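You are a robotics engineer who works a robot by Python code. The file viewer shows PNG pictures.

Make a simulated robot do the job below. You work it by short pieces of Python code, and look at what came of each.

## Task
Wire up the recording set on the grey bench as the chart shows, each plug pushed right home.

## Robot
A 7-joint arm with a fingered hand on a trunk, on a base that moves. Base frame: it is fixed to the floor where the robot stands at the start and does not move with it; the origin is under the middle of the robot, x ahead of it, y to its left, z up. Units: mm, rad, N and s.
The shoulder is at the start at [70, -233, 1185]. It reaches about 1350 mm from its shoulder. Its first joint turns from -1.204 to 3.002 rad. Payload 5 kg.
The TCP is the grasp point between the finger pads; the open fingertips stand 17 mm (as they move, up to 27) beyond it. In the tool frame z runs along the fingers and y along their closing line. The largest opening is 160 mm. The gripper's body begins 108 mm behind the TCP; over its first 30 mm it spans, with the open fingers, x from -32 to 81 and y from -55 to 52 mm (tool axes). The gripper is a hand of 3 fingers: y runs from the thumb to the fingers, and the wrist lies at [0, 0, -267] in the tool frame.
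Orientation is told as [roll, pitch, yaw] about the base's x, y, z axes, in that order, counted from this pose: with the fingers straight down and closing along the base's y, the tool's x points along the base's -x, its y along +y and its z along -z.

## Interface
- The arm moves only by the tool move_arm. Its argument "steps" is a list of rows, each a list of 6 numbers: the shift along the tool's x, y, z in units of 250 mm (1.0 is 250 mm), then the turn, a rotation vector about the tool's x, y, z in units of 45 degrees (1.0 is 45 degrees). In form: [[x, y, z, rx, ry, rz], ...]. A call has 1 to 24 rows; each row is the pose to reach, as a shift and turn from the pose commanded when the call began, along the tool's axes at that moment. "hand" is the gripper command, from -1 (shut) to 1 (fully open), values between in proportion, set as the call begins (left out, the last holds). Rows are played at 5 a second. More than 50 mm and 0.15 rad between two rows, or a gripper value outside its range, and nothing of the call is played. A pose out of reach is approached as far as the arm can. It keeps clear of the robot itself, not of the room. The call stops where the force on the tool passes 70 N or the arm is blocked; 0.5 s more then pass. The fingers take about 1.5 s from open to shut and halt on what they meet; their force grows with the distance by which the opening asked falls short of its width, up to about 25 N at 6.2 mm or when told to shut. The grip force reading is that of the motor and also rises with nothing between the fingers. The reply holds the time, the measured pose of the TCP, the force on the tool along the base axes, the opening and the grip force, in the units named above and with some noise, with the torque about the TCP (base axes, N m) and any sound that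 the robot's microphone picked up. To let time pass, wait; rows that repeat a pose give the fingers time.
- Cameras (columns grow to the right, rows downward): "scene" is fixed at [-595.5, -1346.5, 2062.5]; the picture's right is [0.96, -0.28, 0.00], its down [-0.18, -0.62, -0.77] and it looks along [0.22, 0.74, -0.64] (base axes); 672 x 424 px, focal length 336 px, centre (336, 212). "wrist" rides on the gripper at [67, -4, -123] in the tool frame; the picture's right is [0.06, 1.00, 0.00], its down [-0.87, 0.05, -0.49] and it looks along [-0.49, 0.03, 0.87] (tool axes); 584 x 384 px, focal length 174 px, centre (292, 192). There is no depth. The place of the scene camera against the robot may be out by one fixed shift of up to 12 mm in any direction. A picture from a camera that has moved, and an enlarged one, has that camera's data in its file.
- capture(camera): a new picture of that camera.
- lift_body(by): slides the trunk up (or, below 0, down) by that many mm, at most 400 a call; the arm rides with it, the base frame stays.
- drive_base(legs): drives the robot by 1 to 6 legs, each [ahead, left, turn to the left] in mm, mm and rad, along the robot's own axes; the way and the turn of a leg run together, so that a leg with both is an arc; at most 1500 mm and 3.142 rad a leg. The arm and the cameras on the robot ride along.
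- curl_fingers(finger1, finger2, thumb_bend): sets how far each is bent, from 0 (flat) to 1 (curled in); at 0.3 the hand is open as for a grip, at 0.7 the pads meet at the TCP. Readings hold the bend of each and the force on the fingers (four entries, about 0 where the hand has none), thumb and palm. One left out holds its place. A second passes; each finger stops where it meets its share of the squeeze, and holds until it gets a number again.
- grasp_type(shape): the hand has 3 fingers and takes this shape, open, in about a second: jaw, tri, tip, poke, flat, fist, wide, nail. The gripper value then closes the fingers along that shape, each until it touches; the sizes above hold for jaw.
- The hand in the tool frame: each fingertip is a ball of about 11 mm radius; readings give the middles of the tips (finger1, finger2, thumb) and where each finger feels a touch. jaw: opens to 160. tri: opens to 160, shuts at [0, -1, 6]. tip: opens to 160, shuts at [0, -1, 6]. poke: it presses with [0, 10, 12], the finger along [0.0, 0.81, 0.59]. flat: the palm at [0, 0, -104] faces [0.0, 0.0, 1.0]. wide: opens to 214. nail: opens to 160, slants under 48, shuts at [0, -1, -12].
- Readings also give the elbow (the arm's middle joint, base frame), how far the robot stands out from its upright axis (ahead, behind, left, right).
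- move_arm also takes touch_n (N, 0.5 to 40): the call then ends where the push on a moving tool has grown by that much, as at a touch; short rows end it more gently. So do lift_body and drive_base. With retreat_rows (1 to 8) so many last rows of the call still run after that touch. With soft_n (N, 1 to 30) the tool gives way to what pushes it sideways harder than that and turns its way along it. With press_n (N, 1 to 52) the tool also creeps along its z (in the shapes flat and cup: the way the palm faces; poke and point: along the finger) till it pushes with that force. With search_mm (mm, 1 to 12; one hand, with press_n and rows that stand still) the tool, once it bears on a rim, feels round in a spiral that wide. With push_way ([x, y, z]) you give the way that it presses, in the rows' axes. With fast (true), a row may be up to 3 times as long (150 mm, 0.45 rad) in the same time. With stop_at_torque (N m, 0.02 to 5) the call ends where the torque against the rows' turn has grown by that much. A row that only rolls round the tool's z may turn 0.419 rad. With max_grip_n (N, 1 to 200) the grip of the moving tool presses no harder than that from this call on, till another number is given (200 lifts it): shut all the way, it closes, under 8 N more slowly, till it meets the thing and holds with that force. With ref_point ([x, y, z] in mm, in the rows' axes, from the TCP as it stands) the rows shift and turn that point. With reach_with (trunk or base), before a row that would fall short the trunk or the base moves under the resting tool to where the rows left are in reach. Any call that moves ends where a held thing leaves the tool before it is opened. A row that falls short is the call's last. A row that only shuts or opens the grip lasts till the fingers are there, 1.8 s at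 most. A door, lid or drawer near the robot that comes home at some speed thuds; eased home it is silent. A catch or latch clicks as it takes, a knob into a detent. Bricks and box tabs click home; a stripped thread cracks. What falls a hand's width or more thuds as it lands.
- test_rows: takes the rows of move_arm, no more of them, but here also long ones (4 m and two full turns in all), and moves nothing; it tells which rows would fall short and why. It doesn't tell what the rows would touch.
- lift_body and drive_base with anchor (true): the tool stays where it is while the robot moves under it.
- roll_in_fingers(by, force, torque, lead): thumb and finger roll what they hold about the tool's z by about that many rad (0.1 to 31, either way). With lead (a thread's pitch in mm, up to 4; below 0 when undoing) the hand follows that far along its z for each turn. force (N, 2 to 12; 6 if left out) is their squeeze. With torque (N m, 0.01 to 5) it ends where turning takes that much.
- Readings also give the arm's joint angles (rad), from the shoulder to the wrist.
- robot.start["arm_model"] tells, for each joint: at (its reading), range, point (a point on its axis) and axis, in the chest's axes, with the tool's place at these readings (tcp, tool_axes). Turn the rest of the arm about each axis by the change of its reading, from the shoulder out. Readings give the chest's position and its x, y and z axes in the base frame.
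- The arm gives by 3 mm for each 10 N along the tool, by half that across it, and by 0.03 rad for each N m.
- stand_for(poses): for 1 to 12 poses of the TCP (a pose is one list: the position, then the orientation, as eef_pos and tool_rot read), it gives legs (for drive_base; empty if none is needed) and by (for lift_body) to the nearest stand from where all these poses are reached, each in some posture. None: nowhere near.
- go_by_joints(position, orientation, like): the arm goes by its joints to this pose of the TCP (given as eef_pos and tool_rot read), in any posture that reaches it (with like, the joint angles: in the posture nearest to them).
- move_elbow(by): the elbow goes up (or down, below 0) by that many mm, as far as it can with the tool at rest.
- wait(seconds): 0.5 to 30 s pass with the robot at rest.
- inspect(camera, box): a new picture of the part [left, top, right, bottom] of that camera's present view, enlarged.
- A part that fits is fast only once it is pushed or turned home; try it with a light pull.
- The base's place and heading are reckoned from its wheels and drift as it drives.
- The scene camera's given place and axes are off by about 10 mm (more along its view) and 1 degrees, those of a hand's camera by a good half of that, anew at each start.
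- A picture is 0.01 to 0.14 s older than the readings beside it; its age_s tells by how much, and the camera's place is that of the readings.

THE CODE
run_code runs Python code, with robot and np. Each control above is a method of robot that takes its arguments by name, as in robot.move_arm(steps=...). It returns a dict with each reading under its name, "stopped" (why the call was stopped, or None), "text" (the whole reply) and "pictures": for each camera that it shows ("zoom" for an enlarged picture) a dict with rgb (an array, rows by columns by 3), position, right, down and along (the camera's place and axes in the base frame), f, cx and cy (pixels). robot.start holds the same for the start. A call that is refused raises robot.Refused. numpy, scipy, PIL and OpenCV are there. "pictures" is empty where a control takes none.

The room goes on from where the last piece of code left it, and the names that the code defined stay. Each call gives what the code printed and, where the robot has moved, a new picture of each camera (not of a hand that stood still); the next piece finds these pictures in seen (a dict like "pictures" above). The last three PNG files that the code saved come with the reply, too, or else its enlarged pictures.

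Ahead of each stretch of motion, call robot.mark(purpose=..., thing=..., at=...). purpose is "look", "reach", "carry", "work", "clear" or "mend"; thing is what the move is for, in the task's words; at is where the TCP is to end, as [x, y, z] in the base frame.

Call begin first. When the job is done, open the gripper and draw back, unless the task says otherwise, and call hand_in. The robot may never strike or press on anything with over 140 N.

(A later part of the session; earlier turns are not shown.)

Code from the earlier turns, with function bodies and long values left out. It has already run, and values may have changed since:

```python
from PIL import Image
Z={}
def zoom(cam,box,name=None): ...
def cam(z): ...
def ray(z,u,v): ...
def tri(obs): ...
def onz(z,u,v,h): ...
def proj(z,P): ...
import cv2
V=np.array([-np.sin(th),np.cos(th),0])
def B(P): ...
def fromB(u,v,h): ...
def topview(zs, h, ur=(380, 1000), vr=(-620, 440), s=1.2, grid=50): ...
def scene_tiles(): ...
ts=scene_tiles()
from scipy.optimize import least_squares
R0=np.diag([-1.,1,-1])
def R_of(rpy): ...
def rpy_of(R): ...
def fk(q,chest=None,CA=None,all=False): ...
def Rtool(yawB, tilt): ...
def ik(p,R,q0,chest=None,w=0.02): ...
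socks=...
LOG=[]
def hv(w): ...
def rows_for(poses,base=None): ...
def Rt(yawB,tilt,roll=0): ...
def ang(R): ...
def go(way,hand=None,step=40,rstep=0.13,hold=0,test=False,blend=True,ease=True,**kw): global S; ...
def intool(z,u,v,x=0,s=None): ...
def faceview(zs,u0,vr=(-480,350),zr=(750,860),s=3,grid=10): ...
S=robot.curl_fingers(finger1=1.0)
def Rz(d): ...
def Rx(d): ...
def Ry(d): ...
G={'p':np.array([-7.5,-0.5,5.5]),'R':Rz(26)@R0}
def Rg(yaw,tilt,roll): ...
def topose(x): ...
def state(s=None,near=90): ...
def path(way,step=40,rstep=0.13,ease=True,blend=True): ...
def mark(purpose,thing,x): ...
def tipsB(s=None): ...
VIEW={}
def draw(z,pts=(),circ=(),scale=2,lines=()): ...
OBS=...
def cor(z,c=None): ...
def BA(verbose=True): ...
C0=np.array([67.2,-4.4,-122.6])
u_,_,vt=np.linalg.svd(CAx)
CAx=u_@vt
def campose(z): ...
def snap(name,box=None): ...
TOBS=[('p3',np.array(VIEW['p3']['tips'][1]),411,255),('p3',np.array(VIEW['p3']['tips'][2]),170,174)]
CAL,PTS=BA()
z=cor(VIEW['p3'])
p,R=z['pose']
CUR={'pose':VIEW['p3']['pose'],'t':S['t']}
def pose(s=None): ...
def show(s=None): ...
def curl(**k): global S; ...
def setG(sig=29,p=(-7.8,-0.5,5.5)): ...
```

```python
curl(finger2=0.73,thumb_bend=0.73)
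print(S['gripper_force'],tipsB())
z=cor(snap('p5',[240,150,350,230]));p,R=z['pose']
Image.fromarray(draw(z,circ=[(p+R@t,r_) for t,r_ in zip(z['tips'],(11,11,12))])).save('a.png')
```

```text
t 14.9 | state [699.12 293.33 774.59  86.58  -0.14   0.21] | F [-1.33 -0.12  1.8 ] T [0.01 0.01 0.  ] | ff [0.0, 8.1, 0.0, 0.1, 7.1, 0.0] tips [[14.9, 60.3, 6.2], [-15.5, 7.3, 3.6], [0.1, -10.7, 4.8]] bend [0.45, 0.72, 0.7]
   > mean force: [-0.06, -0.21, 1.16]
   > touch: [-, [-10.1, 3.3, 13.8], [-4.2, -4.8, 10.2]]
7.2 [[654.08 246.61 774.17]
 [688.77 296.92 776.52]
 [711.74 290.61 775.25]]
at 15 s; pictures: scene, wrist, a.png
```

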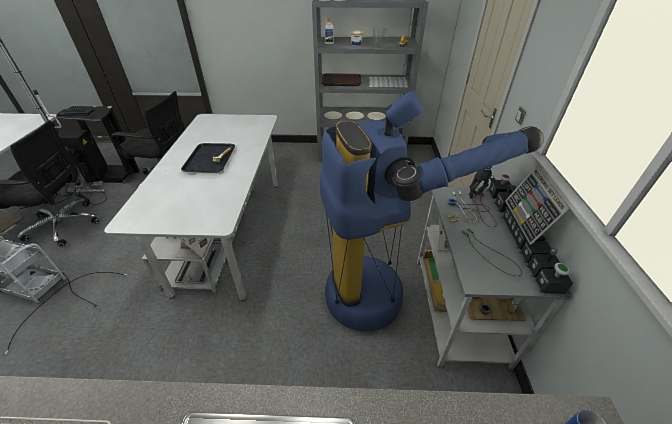

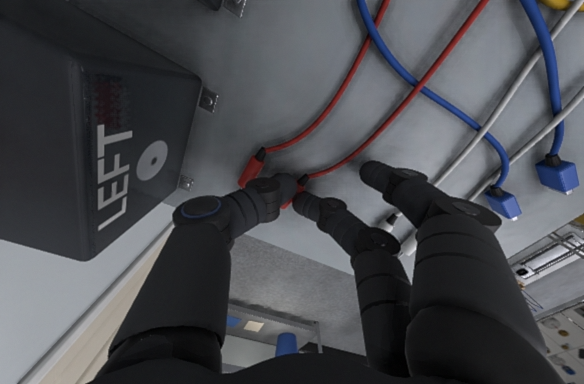

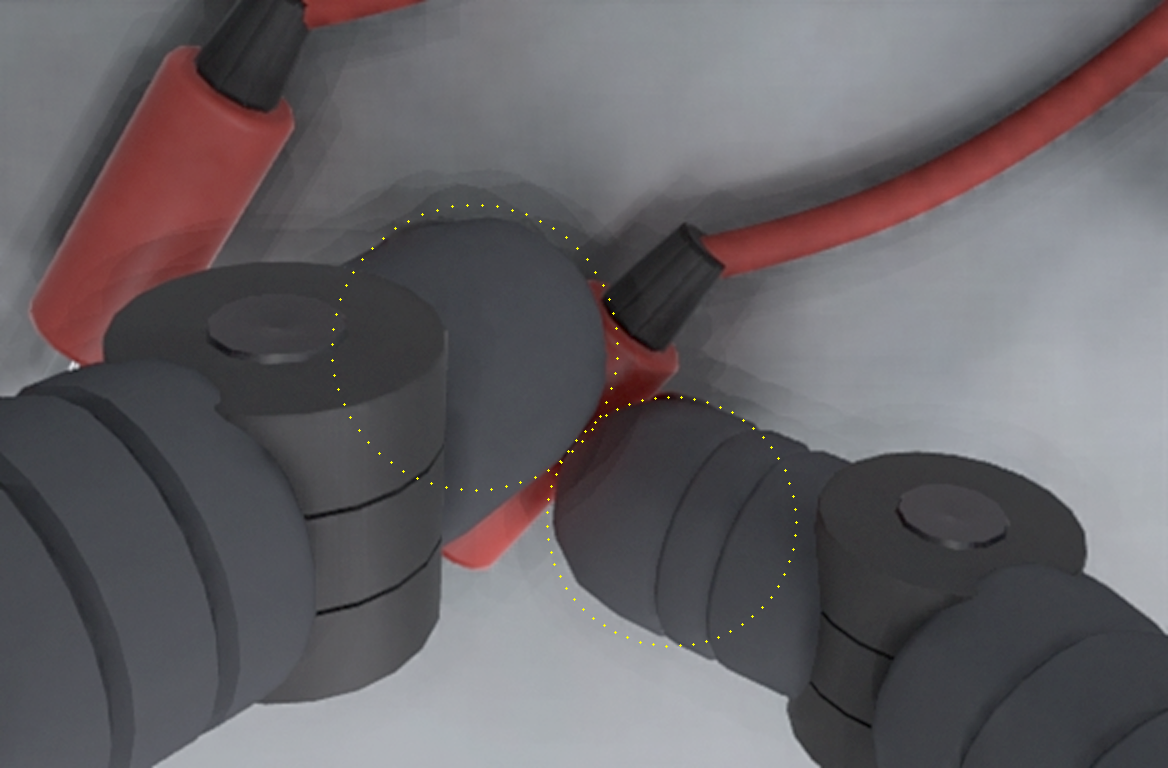

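```python
mark('carry','red lead plug',[760,-7,805,0,0,0])
x=state();x[2]+=24
go([x],step=8,hold=1)
z=cor(snap('p6',[240,150,350,230]));p,R=z['pose']
Image.fromarray(draw(z,circ=[(p+R@t,r_) for t,r_ in zip(z['tips'],(11,11,12))])).save('a.png')
zs=zoom('scene',[460,170,510,205]);Image.fromarray(draw(zs)).save('b.png')
```

```text
t 16.2 | state [698.2  294.07 798.17  86.59  -0.12   0.14] | F [-0.51  0.25 -0.3 ] T [-0.01  0.01 -0.01] | ff [0.1, 8.7, 0.0, 0.0, 8.4, 0.1] tips [[14.9, 60.3, 6.2], [-15.2, 5.6, 3.9], [0.0, -12.1, 3.9]] bend [0.45, 0.72, 0.69]
   > touch: [-, [-9.2, 2.9, 14.8], [-4.3, -5.5, 9.2]]
at 16 s; pictures: scene, wrist, a.png, b.png
```

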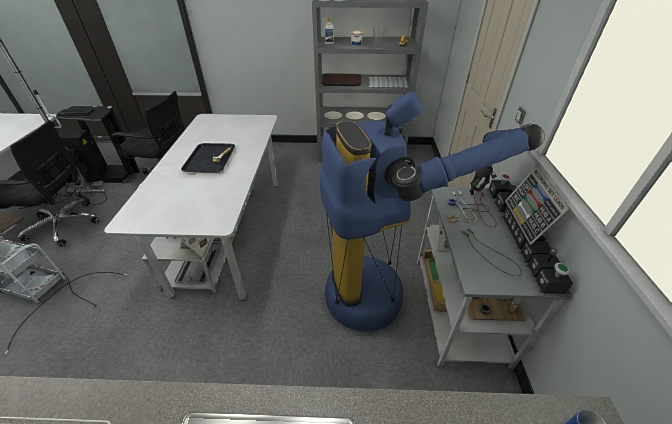

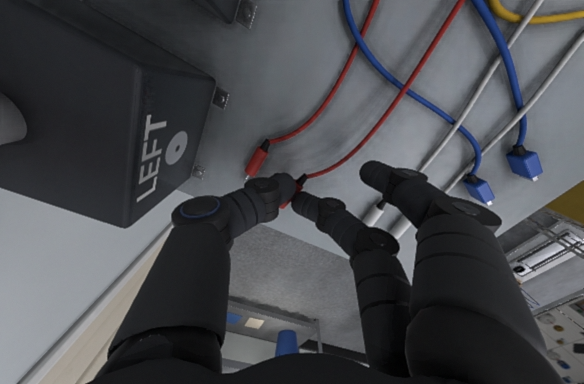

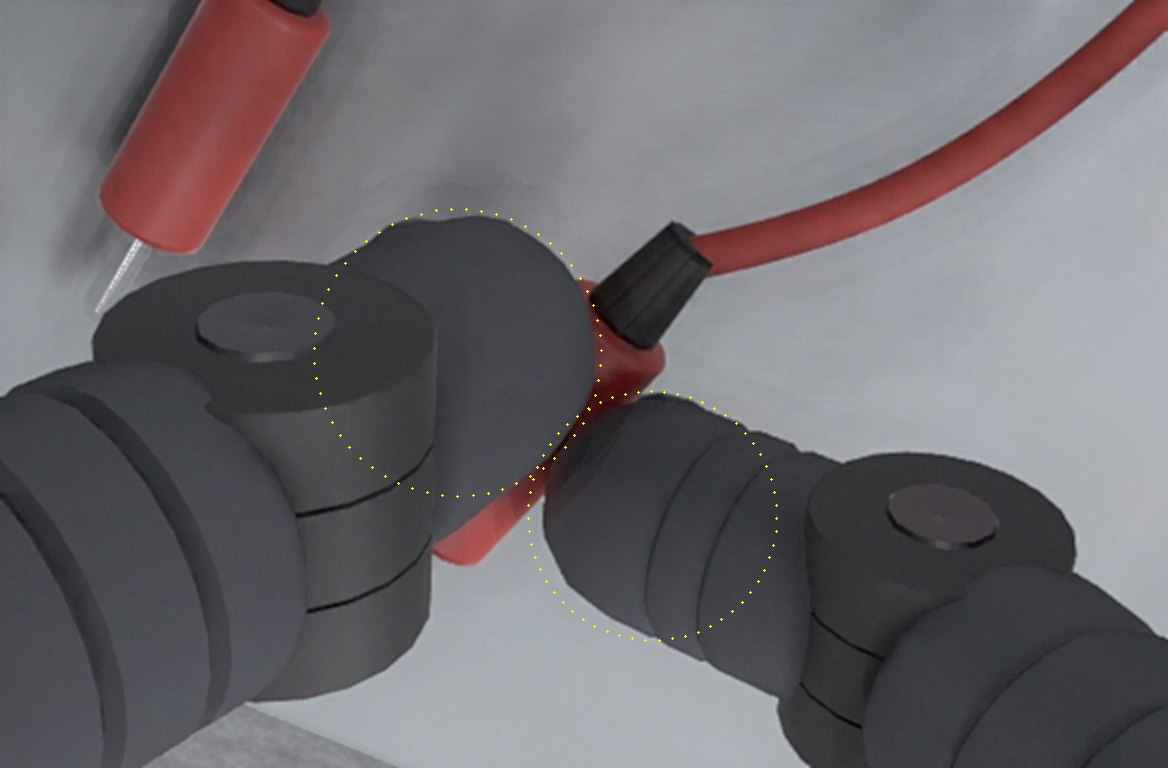

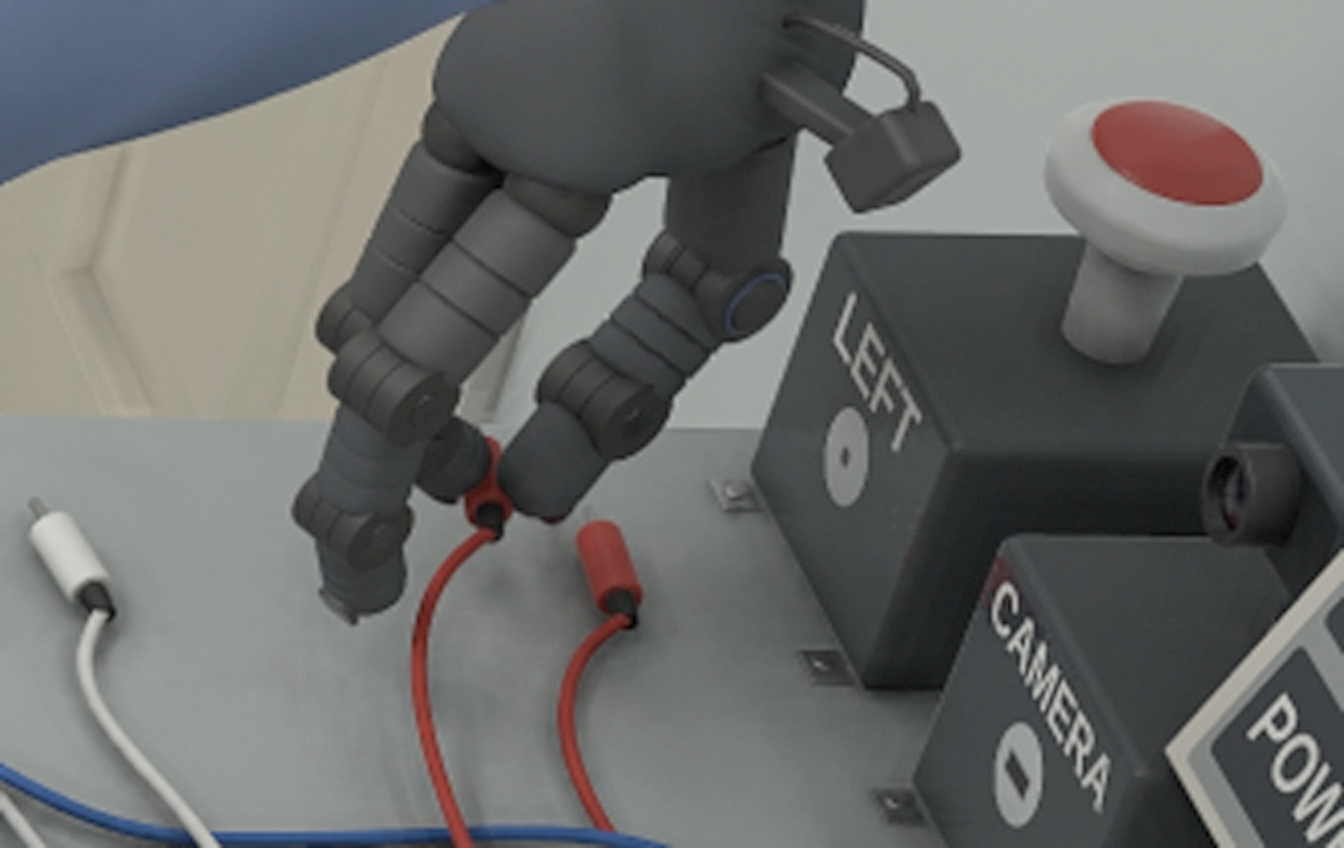

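```python
DIM={'red':dict(rb=5.85,L=28.3,bl=10.0,b0=4.0,b1=2.8,pl=13.0,pr=1.75)}
def sdf_part(part,s,r,D):
    if part=='body':
        k=0.9;a=np.abs(s+D['L']/2)-(D['L']/2-k);b=r-(D['rb']-k)
        return np.hypot(np.maximum(a,0),np.maximum(b,0))+np.minimum(np.maximum(a,b),0)-k
    if part=='boot':
        t=(-s-D['L'])/D['bl'];rr=D['b0']+(D['b1']-D['b0'])*np.clip(t,0,1)
        a=np.abs(s+D['L']+D['bl']/2)-D['bl']/2;b=r-rr
        return np.hypot(np.maximum(a,0),np.maximum(b,0))+np.minimum(np.maximum(a,b),0)
    if part=='pin':
        return np.hypot(s-np.clip(s,0,D['pl']-D['pr']),r)-D['pr']
def sil_res(z,pts,F,e,D,sc=2):
    out=[]
    for part,L in pts.items():
        for a,b in L:
            o,d=ray(z,a/sc,b/sc);t0=(F-e*12-o)@d;t=t0+np.linspace(-45,45,901)
            X=o+t[:,None]*d-F;s=X@e;r=np.linalg.norm(X-s[:,None]*e,axis=1)
            out.append(sdf_part(part,s,r,D).min())
    return np.array(out)
def dirB(yaw,pitch): return Rg(yaw,pitch,0)[:,0]
def draw_plug(z,F,e,D,im=None,sc=2):
    if im is None: im=draw(z,scale=sc)
    a=np.cross(e,[0,0,1.]);a/=np.linalg.norm(a);b=np.cross(e,a)
    for s,r in ((0,D['rb']),(-D['L'],D['rb']),(-D['L'],D['b0']),(-D['L']-D['bl'],D['b1']),(0,D['pr']),(D['pl']-D['pr'],D['pr']),(D['pl'],0.1)):
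        for t in np.linspace(0,2*np.pi,int(6+r*6)):
            q=proj(z,F+s*e+r*(a*np.cos(t)+b*np.sin(t)))*sc;cv2.circle(im,(int(round(q[0])),int(round(q[1]))),1,(0,255,255),-1)
    return im
TAB=760.0
pts3={'body':[(575,262),(505,360),(435,462),(680,333),(605,432),(530,532),(440,505),(470,529),(505,540),(592,252),(682,320)],
'boot':[(602,262),(667,194),(672,309),(711,236),(688,193)],'pin':[(419,589),(428,541),(455,555)]}
z=cor(VIEW['p3'])
def f(x):
    D=dict(rb=x[3],L=x[4],bl=x[5],b0=x[6],b1=x[7],pl=x[8],pr=1.75)
    return sil_res(z,pts3,fromB(x[0],x[1],TAB+x[3]),dirB(x[2],0),D)
s=least_squares(f,[700,312,86.6,5.85,28.3,10,4,2.8,13],diff_step=None,x_scale=1,jac='3-point');print(s.x,s.fun)
x=s.x;DIM['red']=dict(rb=x[3],L=x[4],bl=x[5],b0=x[6],b1=x[7],pl=x[8],pr=1.75)
Image.fromarray(draw_plug(z,fromB(x[0],x[1],TAB+x[3]),dirB(x[2],0),DIM['red'])).save('b.png')
def fit_hand(name,pts,D,zax=13.0,szax=0.6,x0=None,pitch0=0,spitch=6):
    # plug pose in the tool frame: F (middle of the body's front), e
    z=cor(VIEW[name]);p,R=z['pose']
    def un(x):
        e=np.array([-np.cos(np.radians(x[3]))*np.cos(np.radians(x[4])),-np.sin(np.radians(x[3]))*np.cos(np.radians(x[4])),-np.sin(np.radians(x[4]))]);return x[:3],e
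    def f(x):
        F,e=un(x);return np.r_[sil_res(z,pts,p+R@F,R@e,D)/0.15,((F-20*e)[2]-zax)/szax,(x[4]-pitch0)/spitch]
    s=least_squares(f,x0 if x0 is not None else [-25,-12,13,33,0],jac='3-point',diff_step=1e-3)
    F,e=un(s.x);sd=np.sqrt(np.diag(np.linalg.inv(s.jac.T@s.jac)))
    print('front',F,'skew,pitch',s.x[3:],'sd',sd,'tip',F+e*D['pl'],'res',s.fun[:-2]*0.15)
    t=z['tips'];print('finger2 behind front',(F-t[1])@e,'thumb',(F-t[2])@e,'axis dist',[np.linalg.norm(np.cross(t[i]-F,e)) for i in (1,2)])
    return F,e,draw_plug(z,p+R@F,R@e,D)
pts6={'body':[(655,381),(520,522),(486,555),(440,553),(462,564),(585,281),(665,355)],'boot':[(594,292),(669,226),(650,343),(712,266),(690,228)]}
Fh,eh,im=fit_hand('p6',pts6,DIM['red']);Image.fromarray(im).save('a.png')
```

```text
[700.55 311.76  85.67   5.75  28.02   9.85   3.86   2.52  12.9 ] [-0.03  0.02 -0.13 -0.05  0.    0.18  0.11 -0.09 -0.03  0.02 -0.   -0.04
  0.04  0.04 -0.04  0.    0.   -0.14 -0.35]
front [-23.9  -13.77  14.42] skew,pitch [34.79 -1.7 ] sd [0.23 0.13 0.4  0.47 0.97] tip [-34.49 -21.13  14.8 ] res [ 0.12  0.08 -0.09 -0.23  0.06 -0.24 -0.2  -0.24 -0.01 -0.48 -0.04  0.02]
finger2 behind front 18.500589137493947 thumb 20.882357997001755 axis dist [np.float64(14.801853821571182), np.float64(15.766826624098131)]
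at 16 s; pictures: b.png, a.png
```

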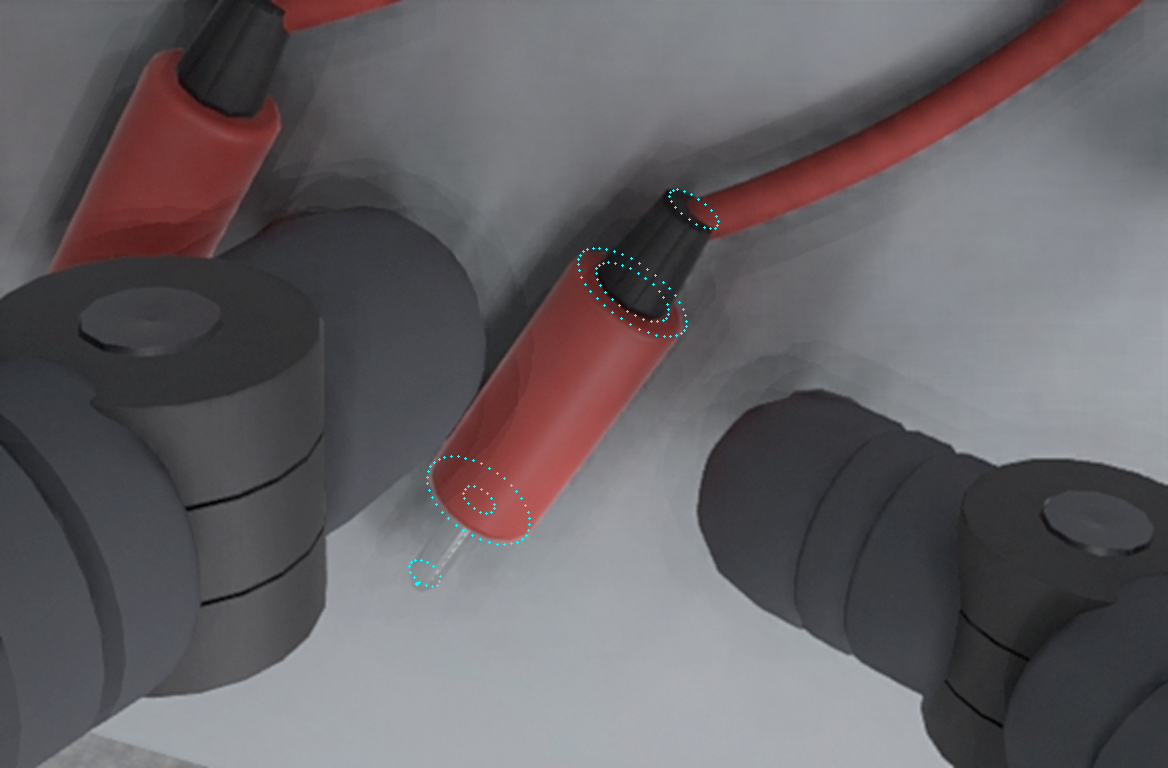

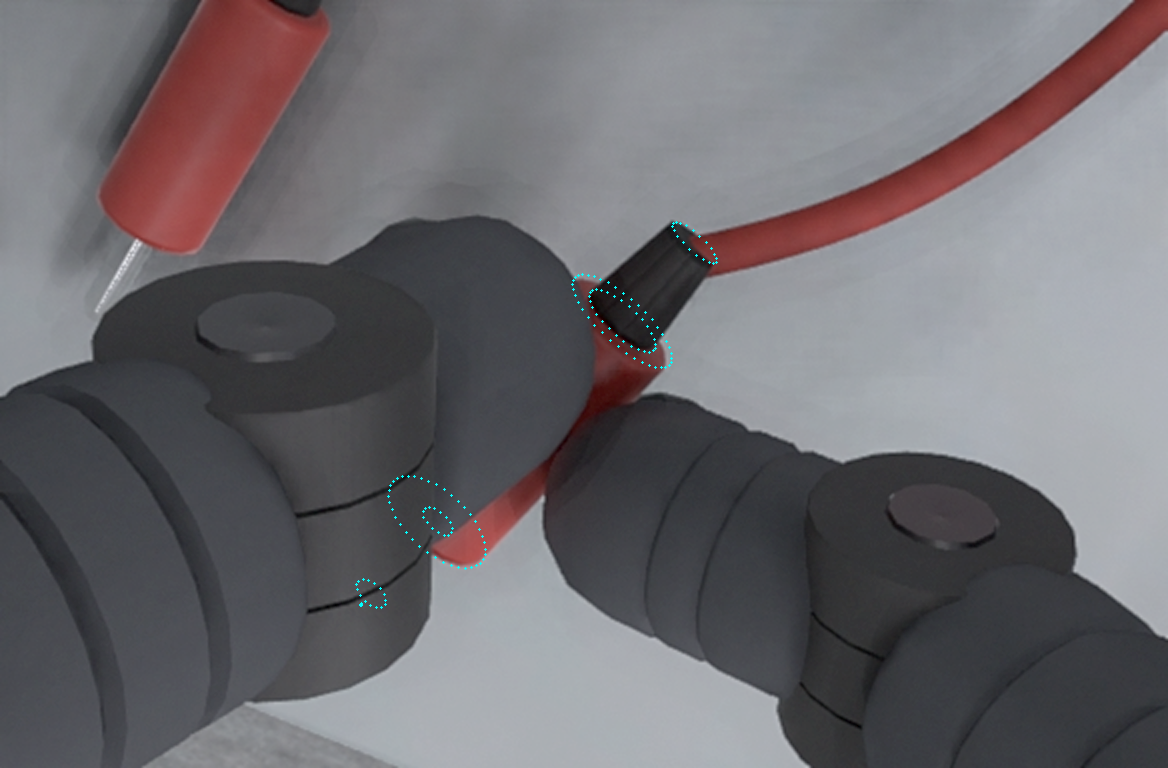

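```python
z0=dict(robot.start['pictures']['wrist'])
s2=Z['s2'];sA=ts[0]
zc=zoom('scene',[490,160,580,250])
# chart corners in the first enlarged scene picture (same camera data as zc)
print(cam(zc))
LLs,LRs,TLs,TRs=(197,193),(312,399),(346,32),(496,228)
LL=tri([(zc,*LLs),(cor(VIEW['w2']),146,121)]);print('LL',B(LL[0]),LL[1])
def onv(z,a,b,v):
    o,d=ray(z,a,b);return o+d*(v-o@V)/(d@V)
vL=B(LL[0])[1]
print('TL',B(onv(zc,*TLs,vL)));LR=onz(zc,*LRs,LL[0][2]);print('LR',B(LR),'TR',B(onv(zc,*TRs,B(LR)[1])))
Fh,eh,im=fit_hand('p6',pts6,DIM['red'],zax=14.5,szax=1.0)
```

```text
{'position': array([ -595.5, -1346.5,  2062.5]), 'right': array([ 0.96, -0.28,  0.  ]), 'down': array([-0.18, -0.62, -0.77]), 'along': array([ 0.22,  0.74, -0.64]), 'f': 1580.9, 'cx': -601.5, 'cy': 245.0, 'age_s': 0.058}
LL [801.64 120.12 845.98] [0.1, 0.1]
TL [ 894.93  120.12 1083.35]
LR [ 798.22 -238.7   845.98] TR [ 887.38 -238.7  1085.73]
front [-24.66 -13.84  15.29] skew,pitch [35.81  1.32] sd [0.21 0.14 0.39 0.62 1.64] tip [-35.12 -21.39  15.  ] res [ 0.17  0.07 -0.12 -0.13  0.07 -0.2  -0.23 -0.12  0.07 -0.37 -0.05  0.  ]
finger2 behind front 18.7825334415359 thumb 20.750632438418567 axis dist [np.float64(15.63747155955756), np.float64(17.623472329284017)]
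at 16 s; pictures: 059_zoom.png
```

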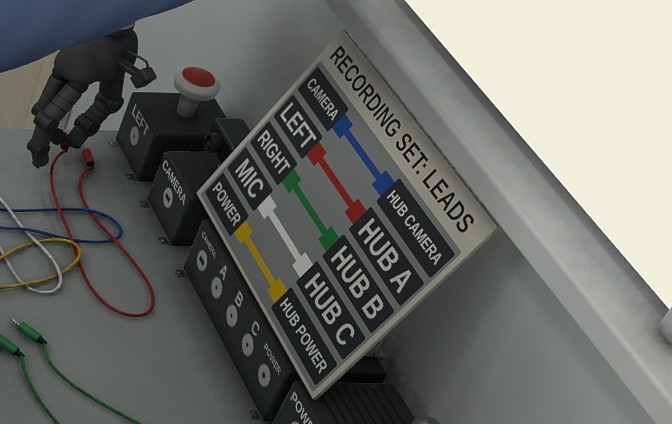

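```python
def setplug(F,e,pl):
    sg=np.degrees(np.arctan2(-e[1],-e[0]));ph=np.degrees(np.arcsin(-e[2]))
    G['p']=F+e*pl;G['R']=Ry(ph)@Rz(sg)@R0;print('G tip',G['p'],'skew',sg,'pitch',ph)
sg=np.radians(35.3);eh=np.array([-np.cos(sg),-np.sin(sg),0]);Fh=np.array([-24.3,-13.8,14.9])
setplug(Fh,eh,13)
print(state())
mark('carry','red lead plug',[780,-7,800,0,0,0])
go([[700,300,830,70,0,0],[705,110,835,20,0,0],[745,-10,815,0,0,0]],step=35,hold=1)
z=snap('h1',[240,150,350,230])
```

```text
G tip [-34.91 -21.31  14.9 ] skew 35.3 pitch -0.0
[705.24 327.49 788.68  80.29  -0.13   0.13]
t 19.3 | state [745.4   -9.14 814.45   0.    -0.31   0.07] | F [-0.25  0.13 -0.2 ] T [-0.01  0.01  0.  ] | ff [0.0, 9.0, 0.0, 0.0, 8.6, 0.0] tips [[14.9, 60.3, 6.2], [-15.2, 5.6, 3.9], [0.0, -12.1, 3.9]] bend [0.45, 0.72, 0.69]
   > touch: [-, [-9.1, 3.3, 15.6], [-3.8, -6.3, 10.7]]
at 19 s; pictures: scene, wrist, 062_zoom.png
```

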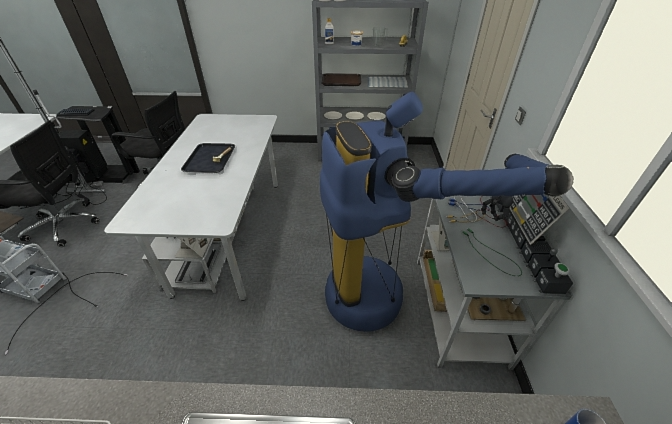

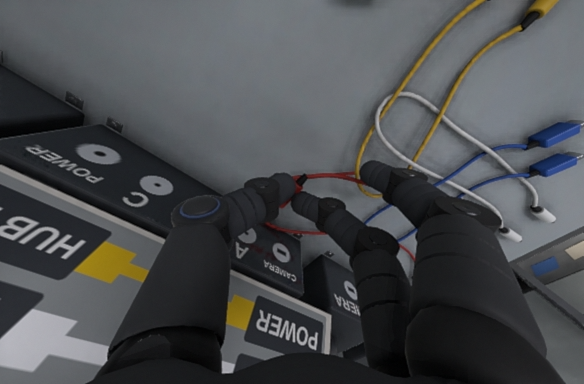

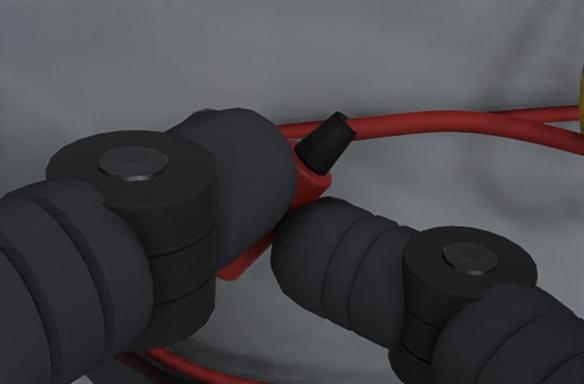

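```python
a=snap('h2',[60,110,190,215]);b=snap('h3',[225,210,375,310])
Image.fromarray(draw(a)).save('a.png');Image.fromarray(draw(b)).save('b.png')
Image.fromarray(np.vstack([faceview([cor(a),cor(b)],793,vr=(-200,80),zr=(750,850),s=4.5)])).save('c.png')
```

```text
at 20 s; pictures: a.png, b.png, c.png
```

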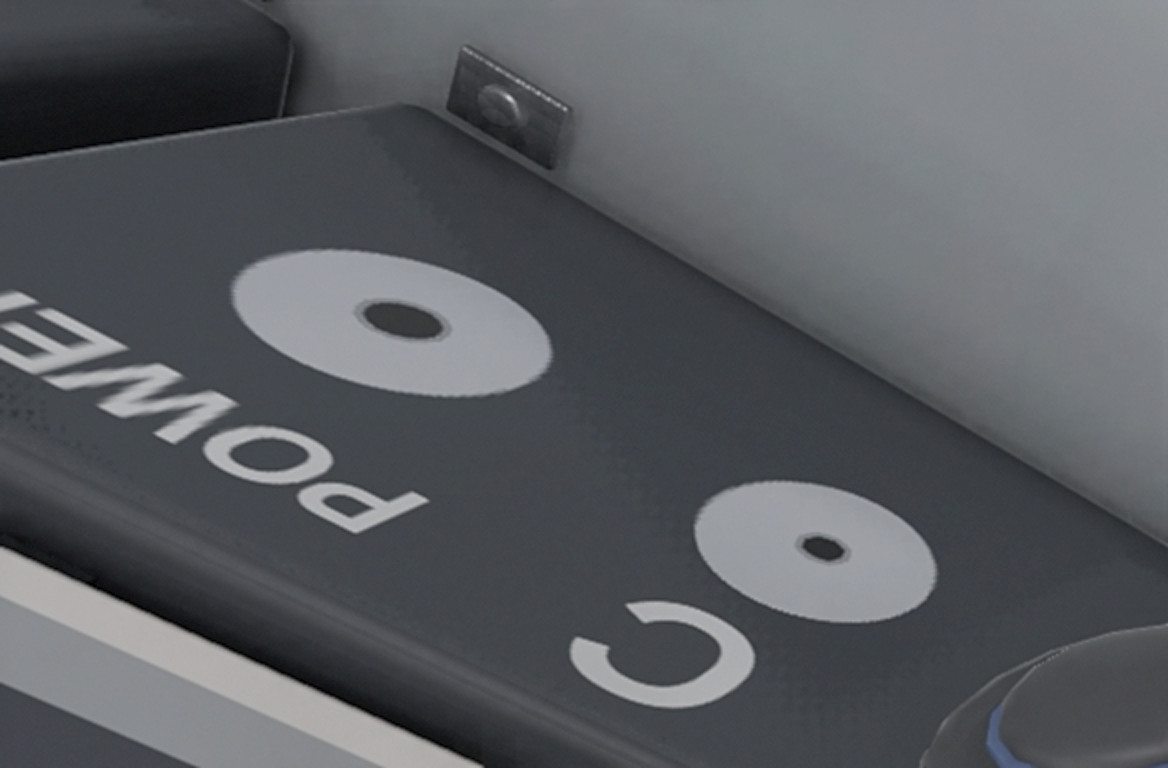

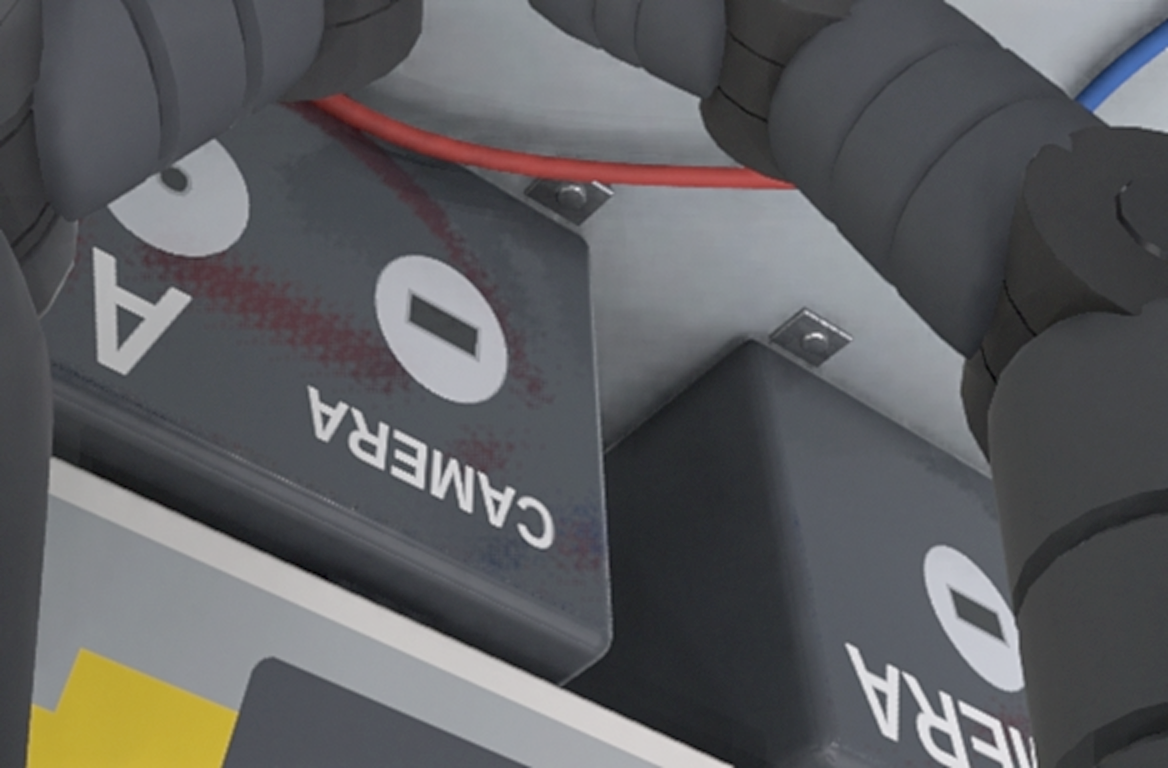

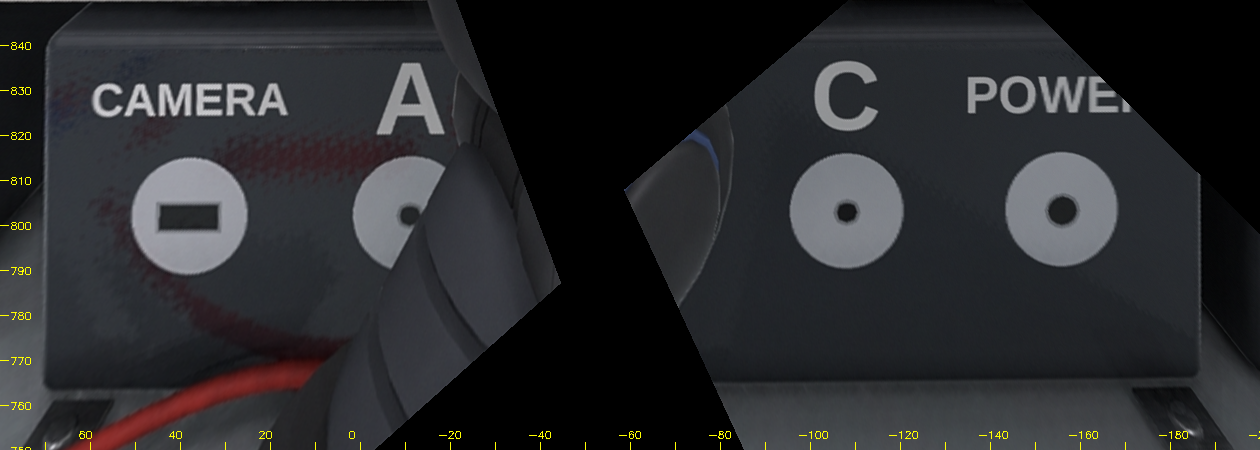

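```python
def add(n,*o): OBS.setdefault(n,[]).extend(o)
add('hP',('h2',201.5,160),('w3',223,153));add('hC',('h2',411.5,274),('w3',299,183));add('br6',('h2',250.5,53),('w3',243,141))
add('hA',('h3',87,89.5),('w3',438,239));add('hCAM',('h3',221.7,163),('w3',507,264));add('CAM',('h3',489.2,307.7),('w2',227,124))
add('br5',('h3',285.5,97.5),('w2',105,53));add('br4',('h3',408,171),('w2',190,87))
add('hB',('w3',370,213));add('POW',('w3',77,96))
for n in ('r2b','r1b','r2t'): OBS.pop(n,None)
SOCK=['LEFT','CAM','hCAM','hA','hB','hC','hP','POW','MIC','RIGHT']
def BA(verbose=True):
    names=list(OBS);X0=[]
    for n in names:
        X0.append(fromB(795,socks[n],800) if n in SOCK else tri([(VIEW[v],a,b) for v,a,b in OBS[n]])[0])
    X0=np.array(X0)
    keys=sorted({tuple(np.round(VIEW[v]['position'],1)) for n in names for v,_,_ in OBS[n]});ki={k:i for i,k in enumerate(keys)};nv=len(keys)
    n0=11+3*nv
    def f(x):
        c=x[:6];u0,k,zs,du,zb=x[6:11];dv=x[11:n0].reshape(-1,3);X=x[n0:].reshape(-1,3);r=[];C={}
        for n,P in zip(names,X):
            for v,a,b in OBS[n]:
                if v not in C:
                    C[v]=cor(VIEW[v],c);C[v]['position']=C[v]['position']+dv[ki[tuple(np.round(VIEW[v]['position'],1))]]
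                z=C[v];d=np.linalg.norm(P-z['position'])
                r+=list((proj(z,P)-[a,b])/z['f']*d/(0.1+d/1000))
        D=dict(zip(names,[B(P) for P in X]))
        for n,b in D.items():
            if n in SOCK:r+=[(b[0]-u0-k*b[1]/1000)/0.15,(b[2]-zs)/0.15]
            if n.startswith('br'):r+=[(b[0]-u0-k*b[1]/1000-du)/0.3,(b[2]-zb)/0.2]
        hub=[D[n][1] for n in ('hCAM','hA','hB','hC','hP')];r+=list(np.diff(hub,2)/0.1)
        for v,t,a,b in TOBS:
            z=cor(VIEW[v],c);p,R=z['pose'];r+=list((proj(z,p+R@t)-[a,b])/z['f']*140/0.6)
        r+=list(dv.ravel()/0.5)+list(c[:3]/4)+list(c[3:]/7)
        return np.array(r)
    s=least_squares(f,np.r_[CAL,795,0,800,-6,761,np.zeros(3*nv),X0.ravel()])
    sd=np.sqrt(np.diag(np.linalg.inv(s.jac.T@s.jac)));X=s.x[n0:].reshape(-1,3)
    if verbose:
        print('cal',s.x[:6],'sd',sd[:6],'rms',np.sqrt(np.mean(s.fun**2)),'max',np.abs(s.fun).max())
        print('u0,k,zs,du,zb',s.x[6:11],sd[6:11]);print('dv',s.x[11:n0].reshape(-1,3).round(1).tolist())
        for j,n in enumerate(names): print(n,B(X[j]),end='; ')
        print()
    return s.x[:6],dict(zip(names,X)),s.x[6:11],{k:s.x[11:n0].reshape(-1,3)[i] for k,i in ki.items()}
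CAL,PTS,FACE,DV=BA()
```

```text
cal [-2.65  0.94  2.17  7.03 -3.34  3.43] sd [0.45 0.56 0.94 2.09 2.32 1.88] rms 0.9834339129983668 max 4.008533934216222
u0,k,zs,du,zb [795.4  -10.01 799.44  -6.11 758.93] [0.59 2.24 1.08 0.25 1.13]
dv [[-0.2, -0.2, 0.3], [0.4, 0.3, -0.0], [0.3, 0.4, -0.2], [-0.5, -0.5, 0.0], [0.1, 0.0, -0.1]]
br1 [786.17 337.59 759.03]; br2 [786.83 261.45 758.9 ]; br3 [786.86 202.69 758.86]; LEFT [792.3  300.08 799.42]; r1t [700.89 324.53 765.52]; Ttop [791.88 275.73 819.21]; hP [ 796.89 -160.47  799.36]; hC [ 796.43 -110.46  799.41]; br6 [ 791.27 -183.38  758.8 ]; hA [795.58 -10.28 799.52]; hCAM [795.06  39.92 799.36]; CAM [793.78 164.18 799.49]; br5 [788.56  62.74 758.99]; br4 [787.96 127.25 759.  ]; hB [796.18 -60.41 799.55]; POW [ 797.87 -249.64  799.44];
at 20 s; pictures: none, as the robot has not moved
```

```python
SK={n:B(PTS[n]) for n in SOCK if n in PTS}
def faceu(v): return FACE[0]+FACE[1]*v/1000
for n,v in (('MIC',-343.5),('RIGHT',-436)): SK[n]=np.array([faceu(v),v,FACE[2]])
YAW=float(np.degrees(-FACE[1]/1000))
def find_sock(n,tag,win=20,verbose=True):
    z0=cor(VIEW[tag]);P=fromB(*SK[n]);c=proj(z0,P)
    if (P-z0['position'])@z0['along']<20 or not(25<c[0]<560 and 20<c[1]<364): return None
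    z=snap(tag+n,[int(max(0,c[0]-48)),int(max(0,c[1]-32)),int(min(584,c[0]+48)),int(min(384,c[1]+32))]);zc=cor(z)
    u,v,h=SK[n];s=8
    im=faceview([zc],u,vr=(v-win,v+win),zr=(h-win,h+win),s=s,grid=0).astype(float)
    g=cv2.GaussianBlur(im.min(2),(0,0),1.2);hi=np.percentile(g,90);lo=np.percentile(g,30)
    if hi-lo<25: return None
    m=(g>(hi+lo)/2).astype(np.uint8)
    cs,_=cv2.findContours(m,cv2.RETR_EXTERNAL,cv2.CHAIN_APPROX_NONE)
    if not cs:return None
    c=max(cs,key=cv2.contourArea)[:,0,:].astype(float)
    if len(c)<100:return None
    best=None;rng=np.random.default_rng(0)
    for _ in range(200):
        q=c[rng.choice(len(c),3,replace=False)];A=np.c_[2*q,np.ones(3)]
        if abs(np.linalg.det(A))<1e-3:continue
        t=np.linalg.solve(A,(q**2).sum(1));r=np.sqrt(t[2]+t[0]**2+t[1]**2)
        if not 12*s<r<14*s:continue
        inl=np.abs(np.linalg.norm(c-t[:2],axis=1)-r)<2.0
        if best is None or inl.sum()>best.sum():best=inl
    if best is None:return None
    q=c[best];t=np.linalg.lstsq(np.c_[2*q,np.ones(len(q))],(q**2).sum(1),rcond=None)[0];r=np.sqrt(t[2]+t[0]**2+t[1]**2)
    cover=len(set((np.degrees(np.arctan2(*(q-t[:2]).T))//10).astype(int)))/36
    Q=np.array([u,v+win-t[0]/s,h+win-t[1]/s])
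    if verbose:print('  ',n,'offset v,z',Q[1:]-SK[n][1:],'r',round(r/s,2),'cover',round(cover,2))
    if cover<0.5:return None
    px=proj(zc,fromB(*Q));return (tag+n,float(px[0]),float(px[1]))
def locate(tag,names,keep=True):
    snap(tag);ob={}
    for n in names:
        o=find_sock(n,tag)
        if o:ob[n]=o
    def f(d):
        r=[]
        for n,(v,a,b) in ob.items():
            z=cor(VIEW[v]);z['position']=z['position']+fromB(*d);P=fromB(*SK[n])
            r+=list((proj(z,P)-[a,b])/z['f']*np.linalg.norm(P-z['position'])/0.2)
        return np.r_[r,d/0.8]
    s=least_squares(f,np.zeros(3))
    print('pose correction',s.x,'res',s.fun[:-3]*0.2,'=> tip',state()[:3]+s.x)
    if keep:
        for n,o in ob.items(): add(n,o)
    return s.x
Fh,eh,im=fit_hand('p6',pts6,DIM['red'],zax=14.3,szax=0.7,spitch=2)
setplug(Fh,eh,13)
k=SK['hA']
go([[k[0]-8,k[1],k[2],YAW,0,0]],step=20,hold=1)
d=locate('i1',['hCAM','hA','hC','hP','CAM'])
```

```text
front [-24.01 -13.28  14.85] skew,pitch [35.36 -0.67] sd [0.25 0.12 0.4  0.3  0.43] tip [-34.53 -20.75  15.01] res [ 0.13  0.06 -0.13 -0.11  0.13 -0.21 -0.23 -0.17  0.04 -0.44 -0.05  0.02]
finger2 behind front 18.23733220103328 thumb 20.390411708570326 axis dist [np.float64(14.883591957965624), np.float64(16.79508464343143)]
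G tip [-34.61 -20.8   15.01] skew 35.3591592739411 pitch -0.6676298287584063
t 21.3 | state [789.33 -13.31 800.61   0.39   0.39  -0.03] | F [-0.03  0.41 -0.7 ] T [ 0.01 -0.01  0.  ] | ff [0.1, 8.7, 0.0, 0.0, 8.6, 0.1] tips [[14.9, 60.3, 6.2], [-15.2, 5.6, 3.9], [0.0, -12.1, 3.9]] bend [0.45, 0.72, 0.69]
   > touch: [-, [-9.7, 3.0, 15.8], [-4.3, -5.6, 9.6]]
   hCAM offset v,z [-1.37  1.08] r 13.0 cover 1.0
   hA offset v,z [-1.09  0.75] r 13.21 cover 0.47
   hC offset v,z [0.09 1.3 ] r 12.92 cover 1.0
   hP offset v,z [0.53 1.42] r 12.88 cover 1.0
pose correction [-0.93  0.45 -0.03] res [-0.    0.17 -0.09 -0.06  0.11 -0.08] => tip [788.4  -12.85 800.58]
at 22 s; pictures: scene, wrist, 071_zoom.png, 072_zoom.png, 073_zoom.png
```

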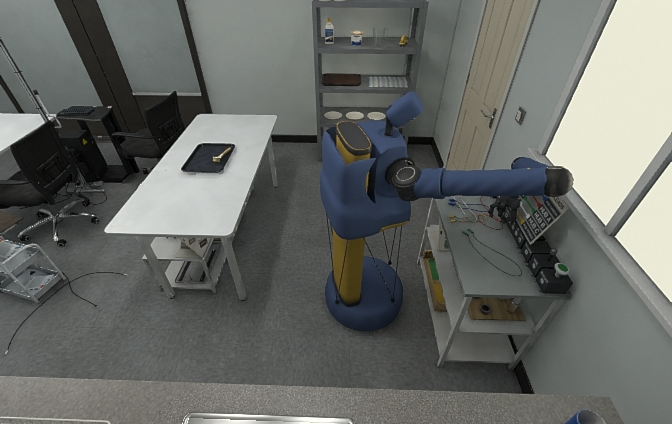

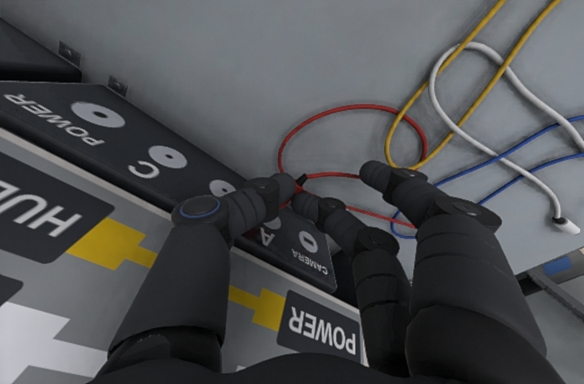

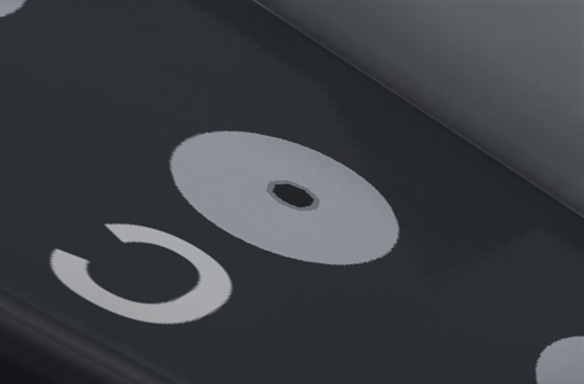

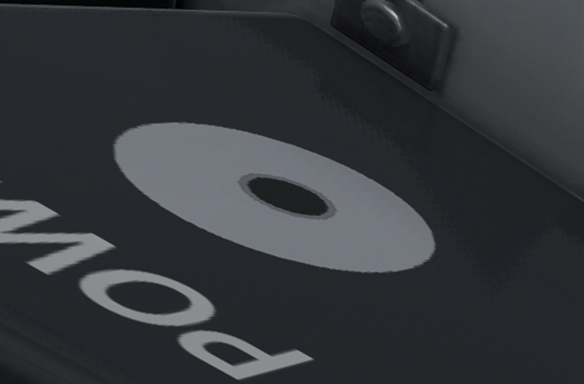

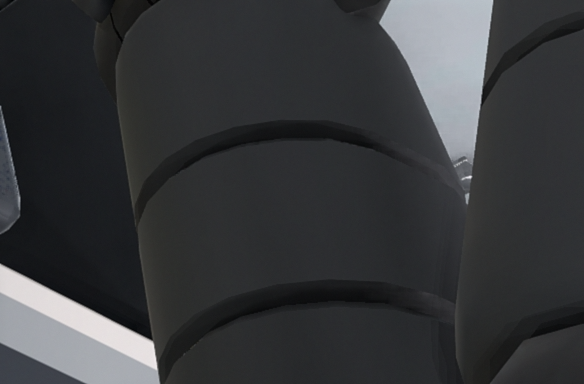

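```python
def aim(n,du,d,tilt=0,roll=0,dv=0,dz=0,**kw):
    k=SK[n];return go([[k[0]+du-d[0],k[1]+dv-d[1]+du*np.radians(YAW),k[2]+dz-d[2],YAW,tilt,roll]],**kw)
mark('work','red lead plug into HUB A',[SK['hA'][0]+13,SK['hA'][1],SK['hA'][2],YAW,0,0])
aim('hA',-3,d,step=3,hold=1)
d=locate('i2',['hCAM','hC','hP'])
z=cor(snap('i2p',[240,150,350,230]));p,R=z['pose']
Image.fromarray(draw_plug(z,p+R@Fh,R@eh,DIM['red'],im=draw(z,pts=[fromB(*(SK['hA']-d))]))).save('a.png')
```

```text
t 22.4 | state [792.45 -10.32 797.89   0.83  -0.03   0.08] | F [ 0.   0.  -0.4] T [ 0.04 -0.02  0.  ] | ff [0.0, 8.9, 0.1, 0.0, 8.4, 0.0] tips [[14.9, 60.3, 6.2], [-15.2, 5.6, 3.9], [0.0, -12.1, 3.9]] bend [0.45, 0.72, 0.69]
   > touch: [-, [-8.9, 2.7, 15.0], [-4.0, -5.7, 9.1]]
   hCAM offset v,z [-0.66 -0.07] r 13.02 cover 1.0
   hC offset v,z [ 0.24 -0.23] r 12.97 cover 1.0
   hP offset v,z [ 0.39 -0.19] r 12.94 cover 1.0
pose correction [-0.43  0.05  0.79] res [ 0.11 -0.   -0.11 -0.03  0.02  0.03] => tip [792.02 -10.27 798.68]
at 23 s; pictures: scene, wrist, a.png
```

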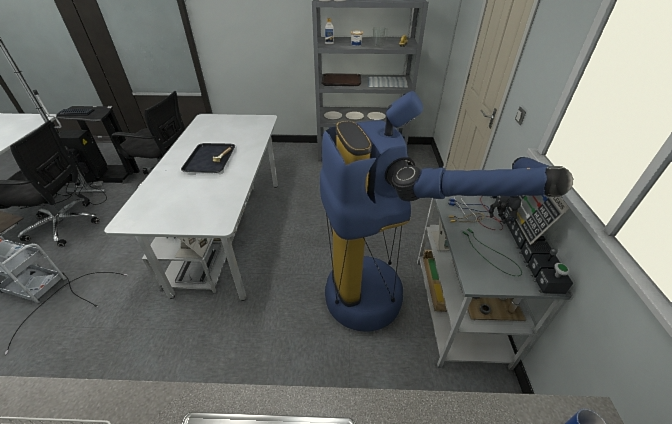

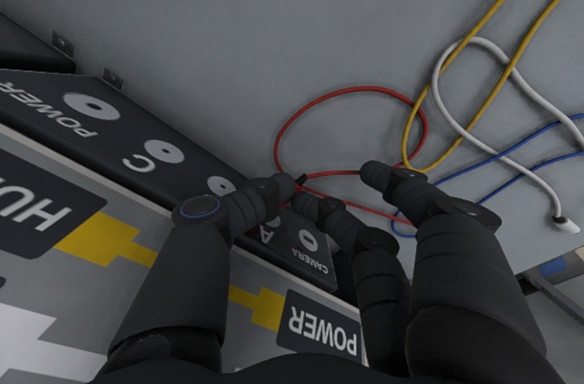

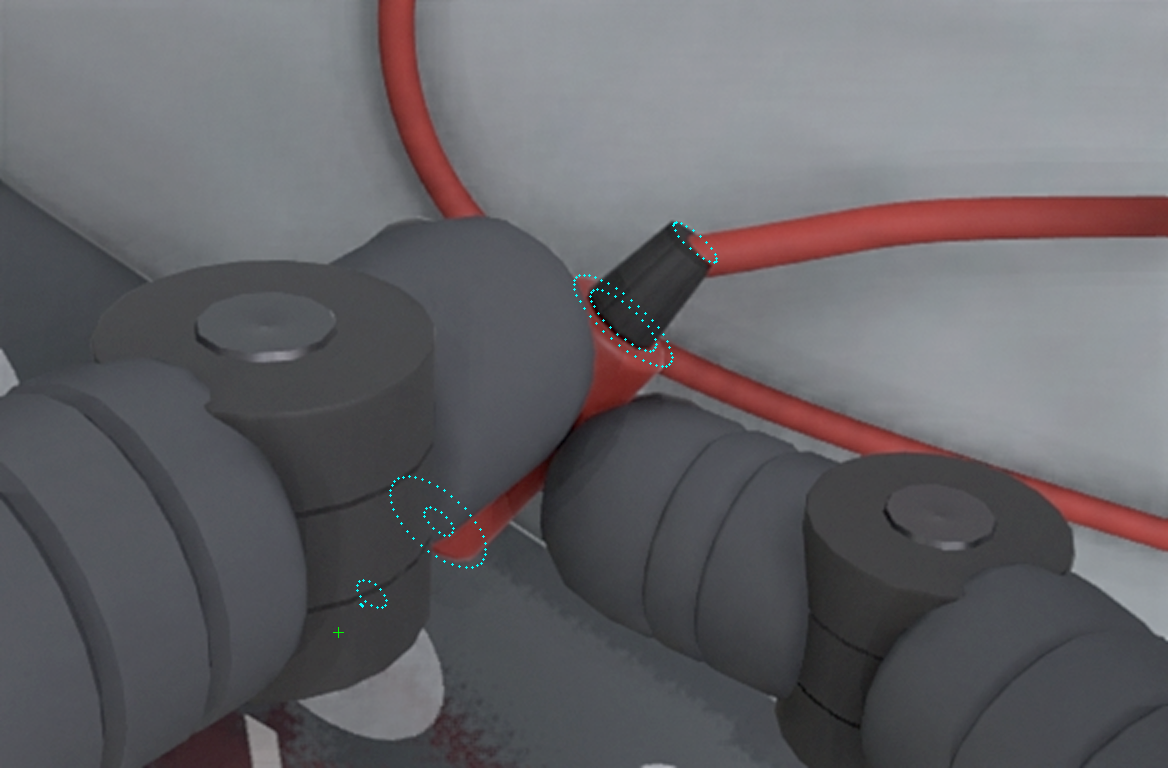

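```python
aim('hA',7,d,dz=0.3,step=1.0,ease=False,touch_n=3)
d=locate('i3',['hCAM','hC','hP'])
def handpic(tag,n=None,fn='a.png',col='red'):
    z=cor(snap(tag,[240,150,350,230]));p,R=z['pose']
    Image.fromarray(draw_plug(z,p+R@Fh,R@eh,DIM[col],im=draw(z,pts=[fromB(*(SK[n]-d))] if n else []))).save(fn)
handpic('i3p','hA')
```

```text
t 24.5 | state [794.04  -8.71 798.91   0.84  -0.18   0.17] | F [-0.41 -0.35  0.1 ] T [0.02 0.06 0.01] | ff [0.1, 9.3, 0.0, 0.1, 8.3, 0.0] tips [[14.9, 60.3, 6.2], [-15.2, 5.6, 3.9], [0.0, -12.1, 3.9]] bend [0.45, 0.72, 0.69]
   > touch: [-, [-8.7, 2.7, 14.8], [-3.7, -6.2, 10.2]]
   > stopped in row 5: the force on the tool changed by as much as was asked; the commanded pose now lies on the row's line, as far along as the tool got
   hCAM offset v,z [ 1.82 -0.57] r 13.21 cover 1.0
   hC offset v,z [ 0.85 -0.83] r 13.16 cover 1.0
   hP offset v,z [ 0.4  -0.85] r 13.12 cover 1.0
pose correction [ 0.65 -1.19 -0.18] res [ 0.04 -0.13 -0.09 -0.01 -0.01  0.08] => tip [794.69  -9.9  798.74]
at 25 s; pictures: scene, wrist, a.png
```

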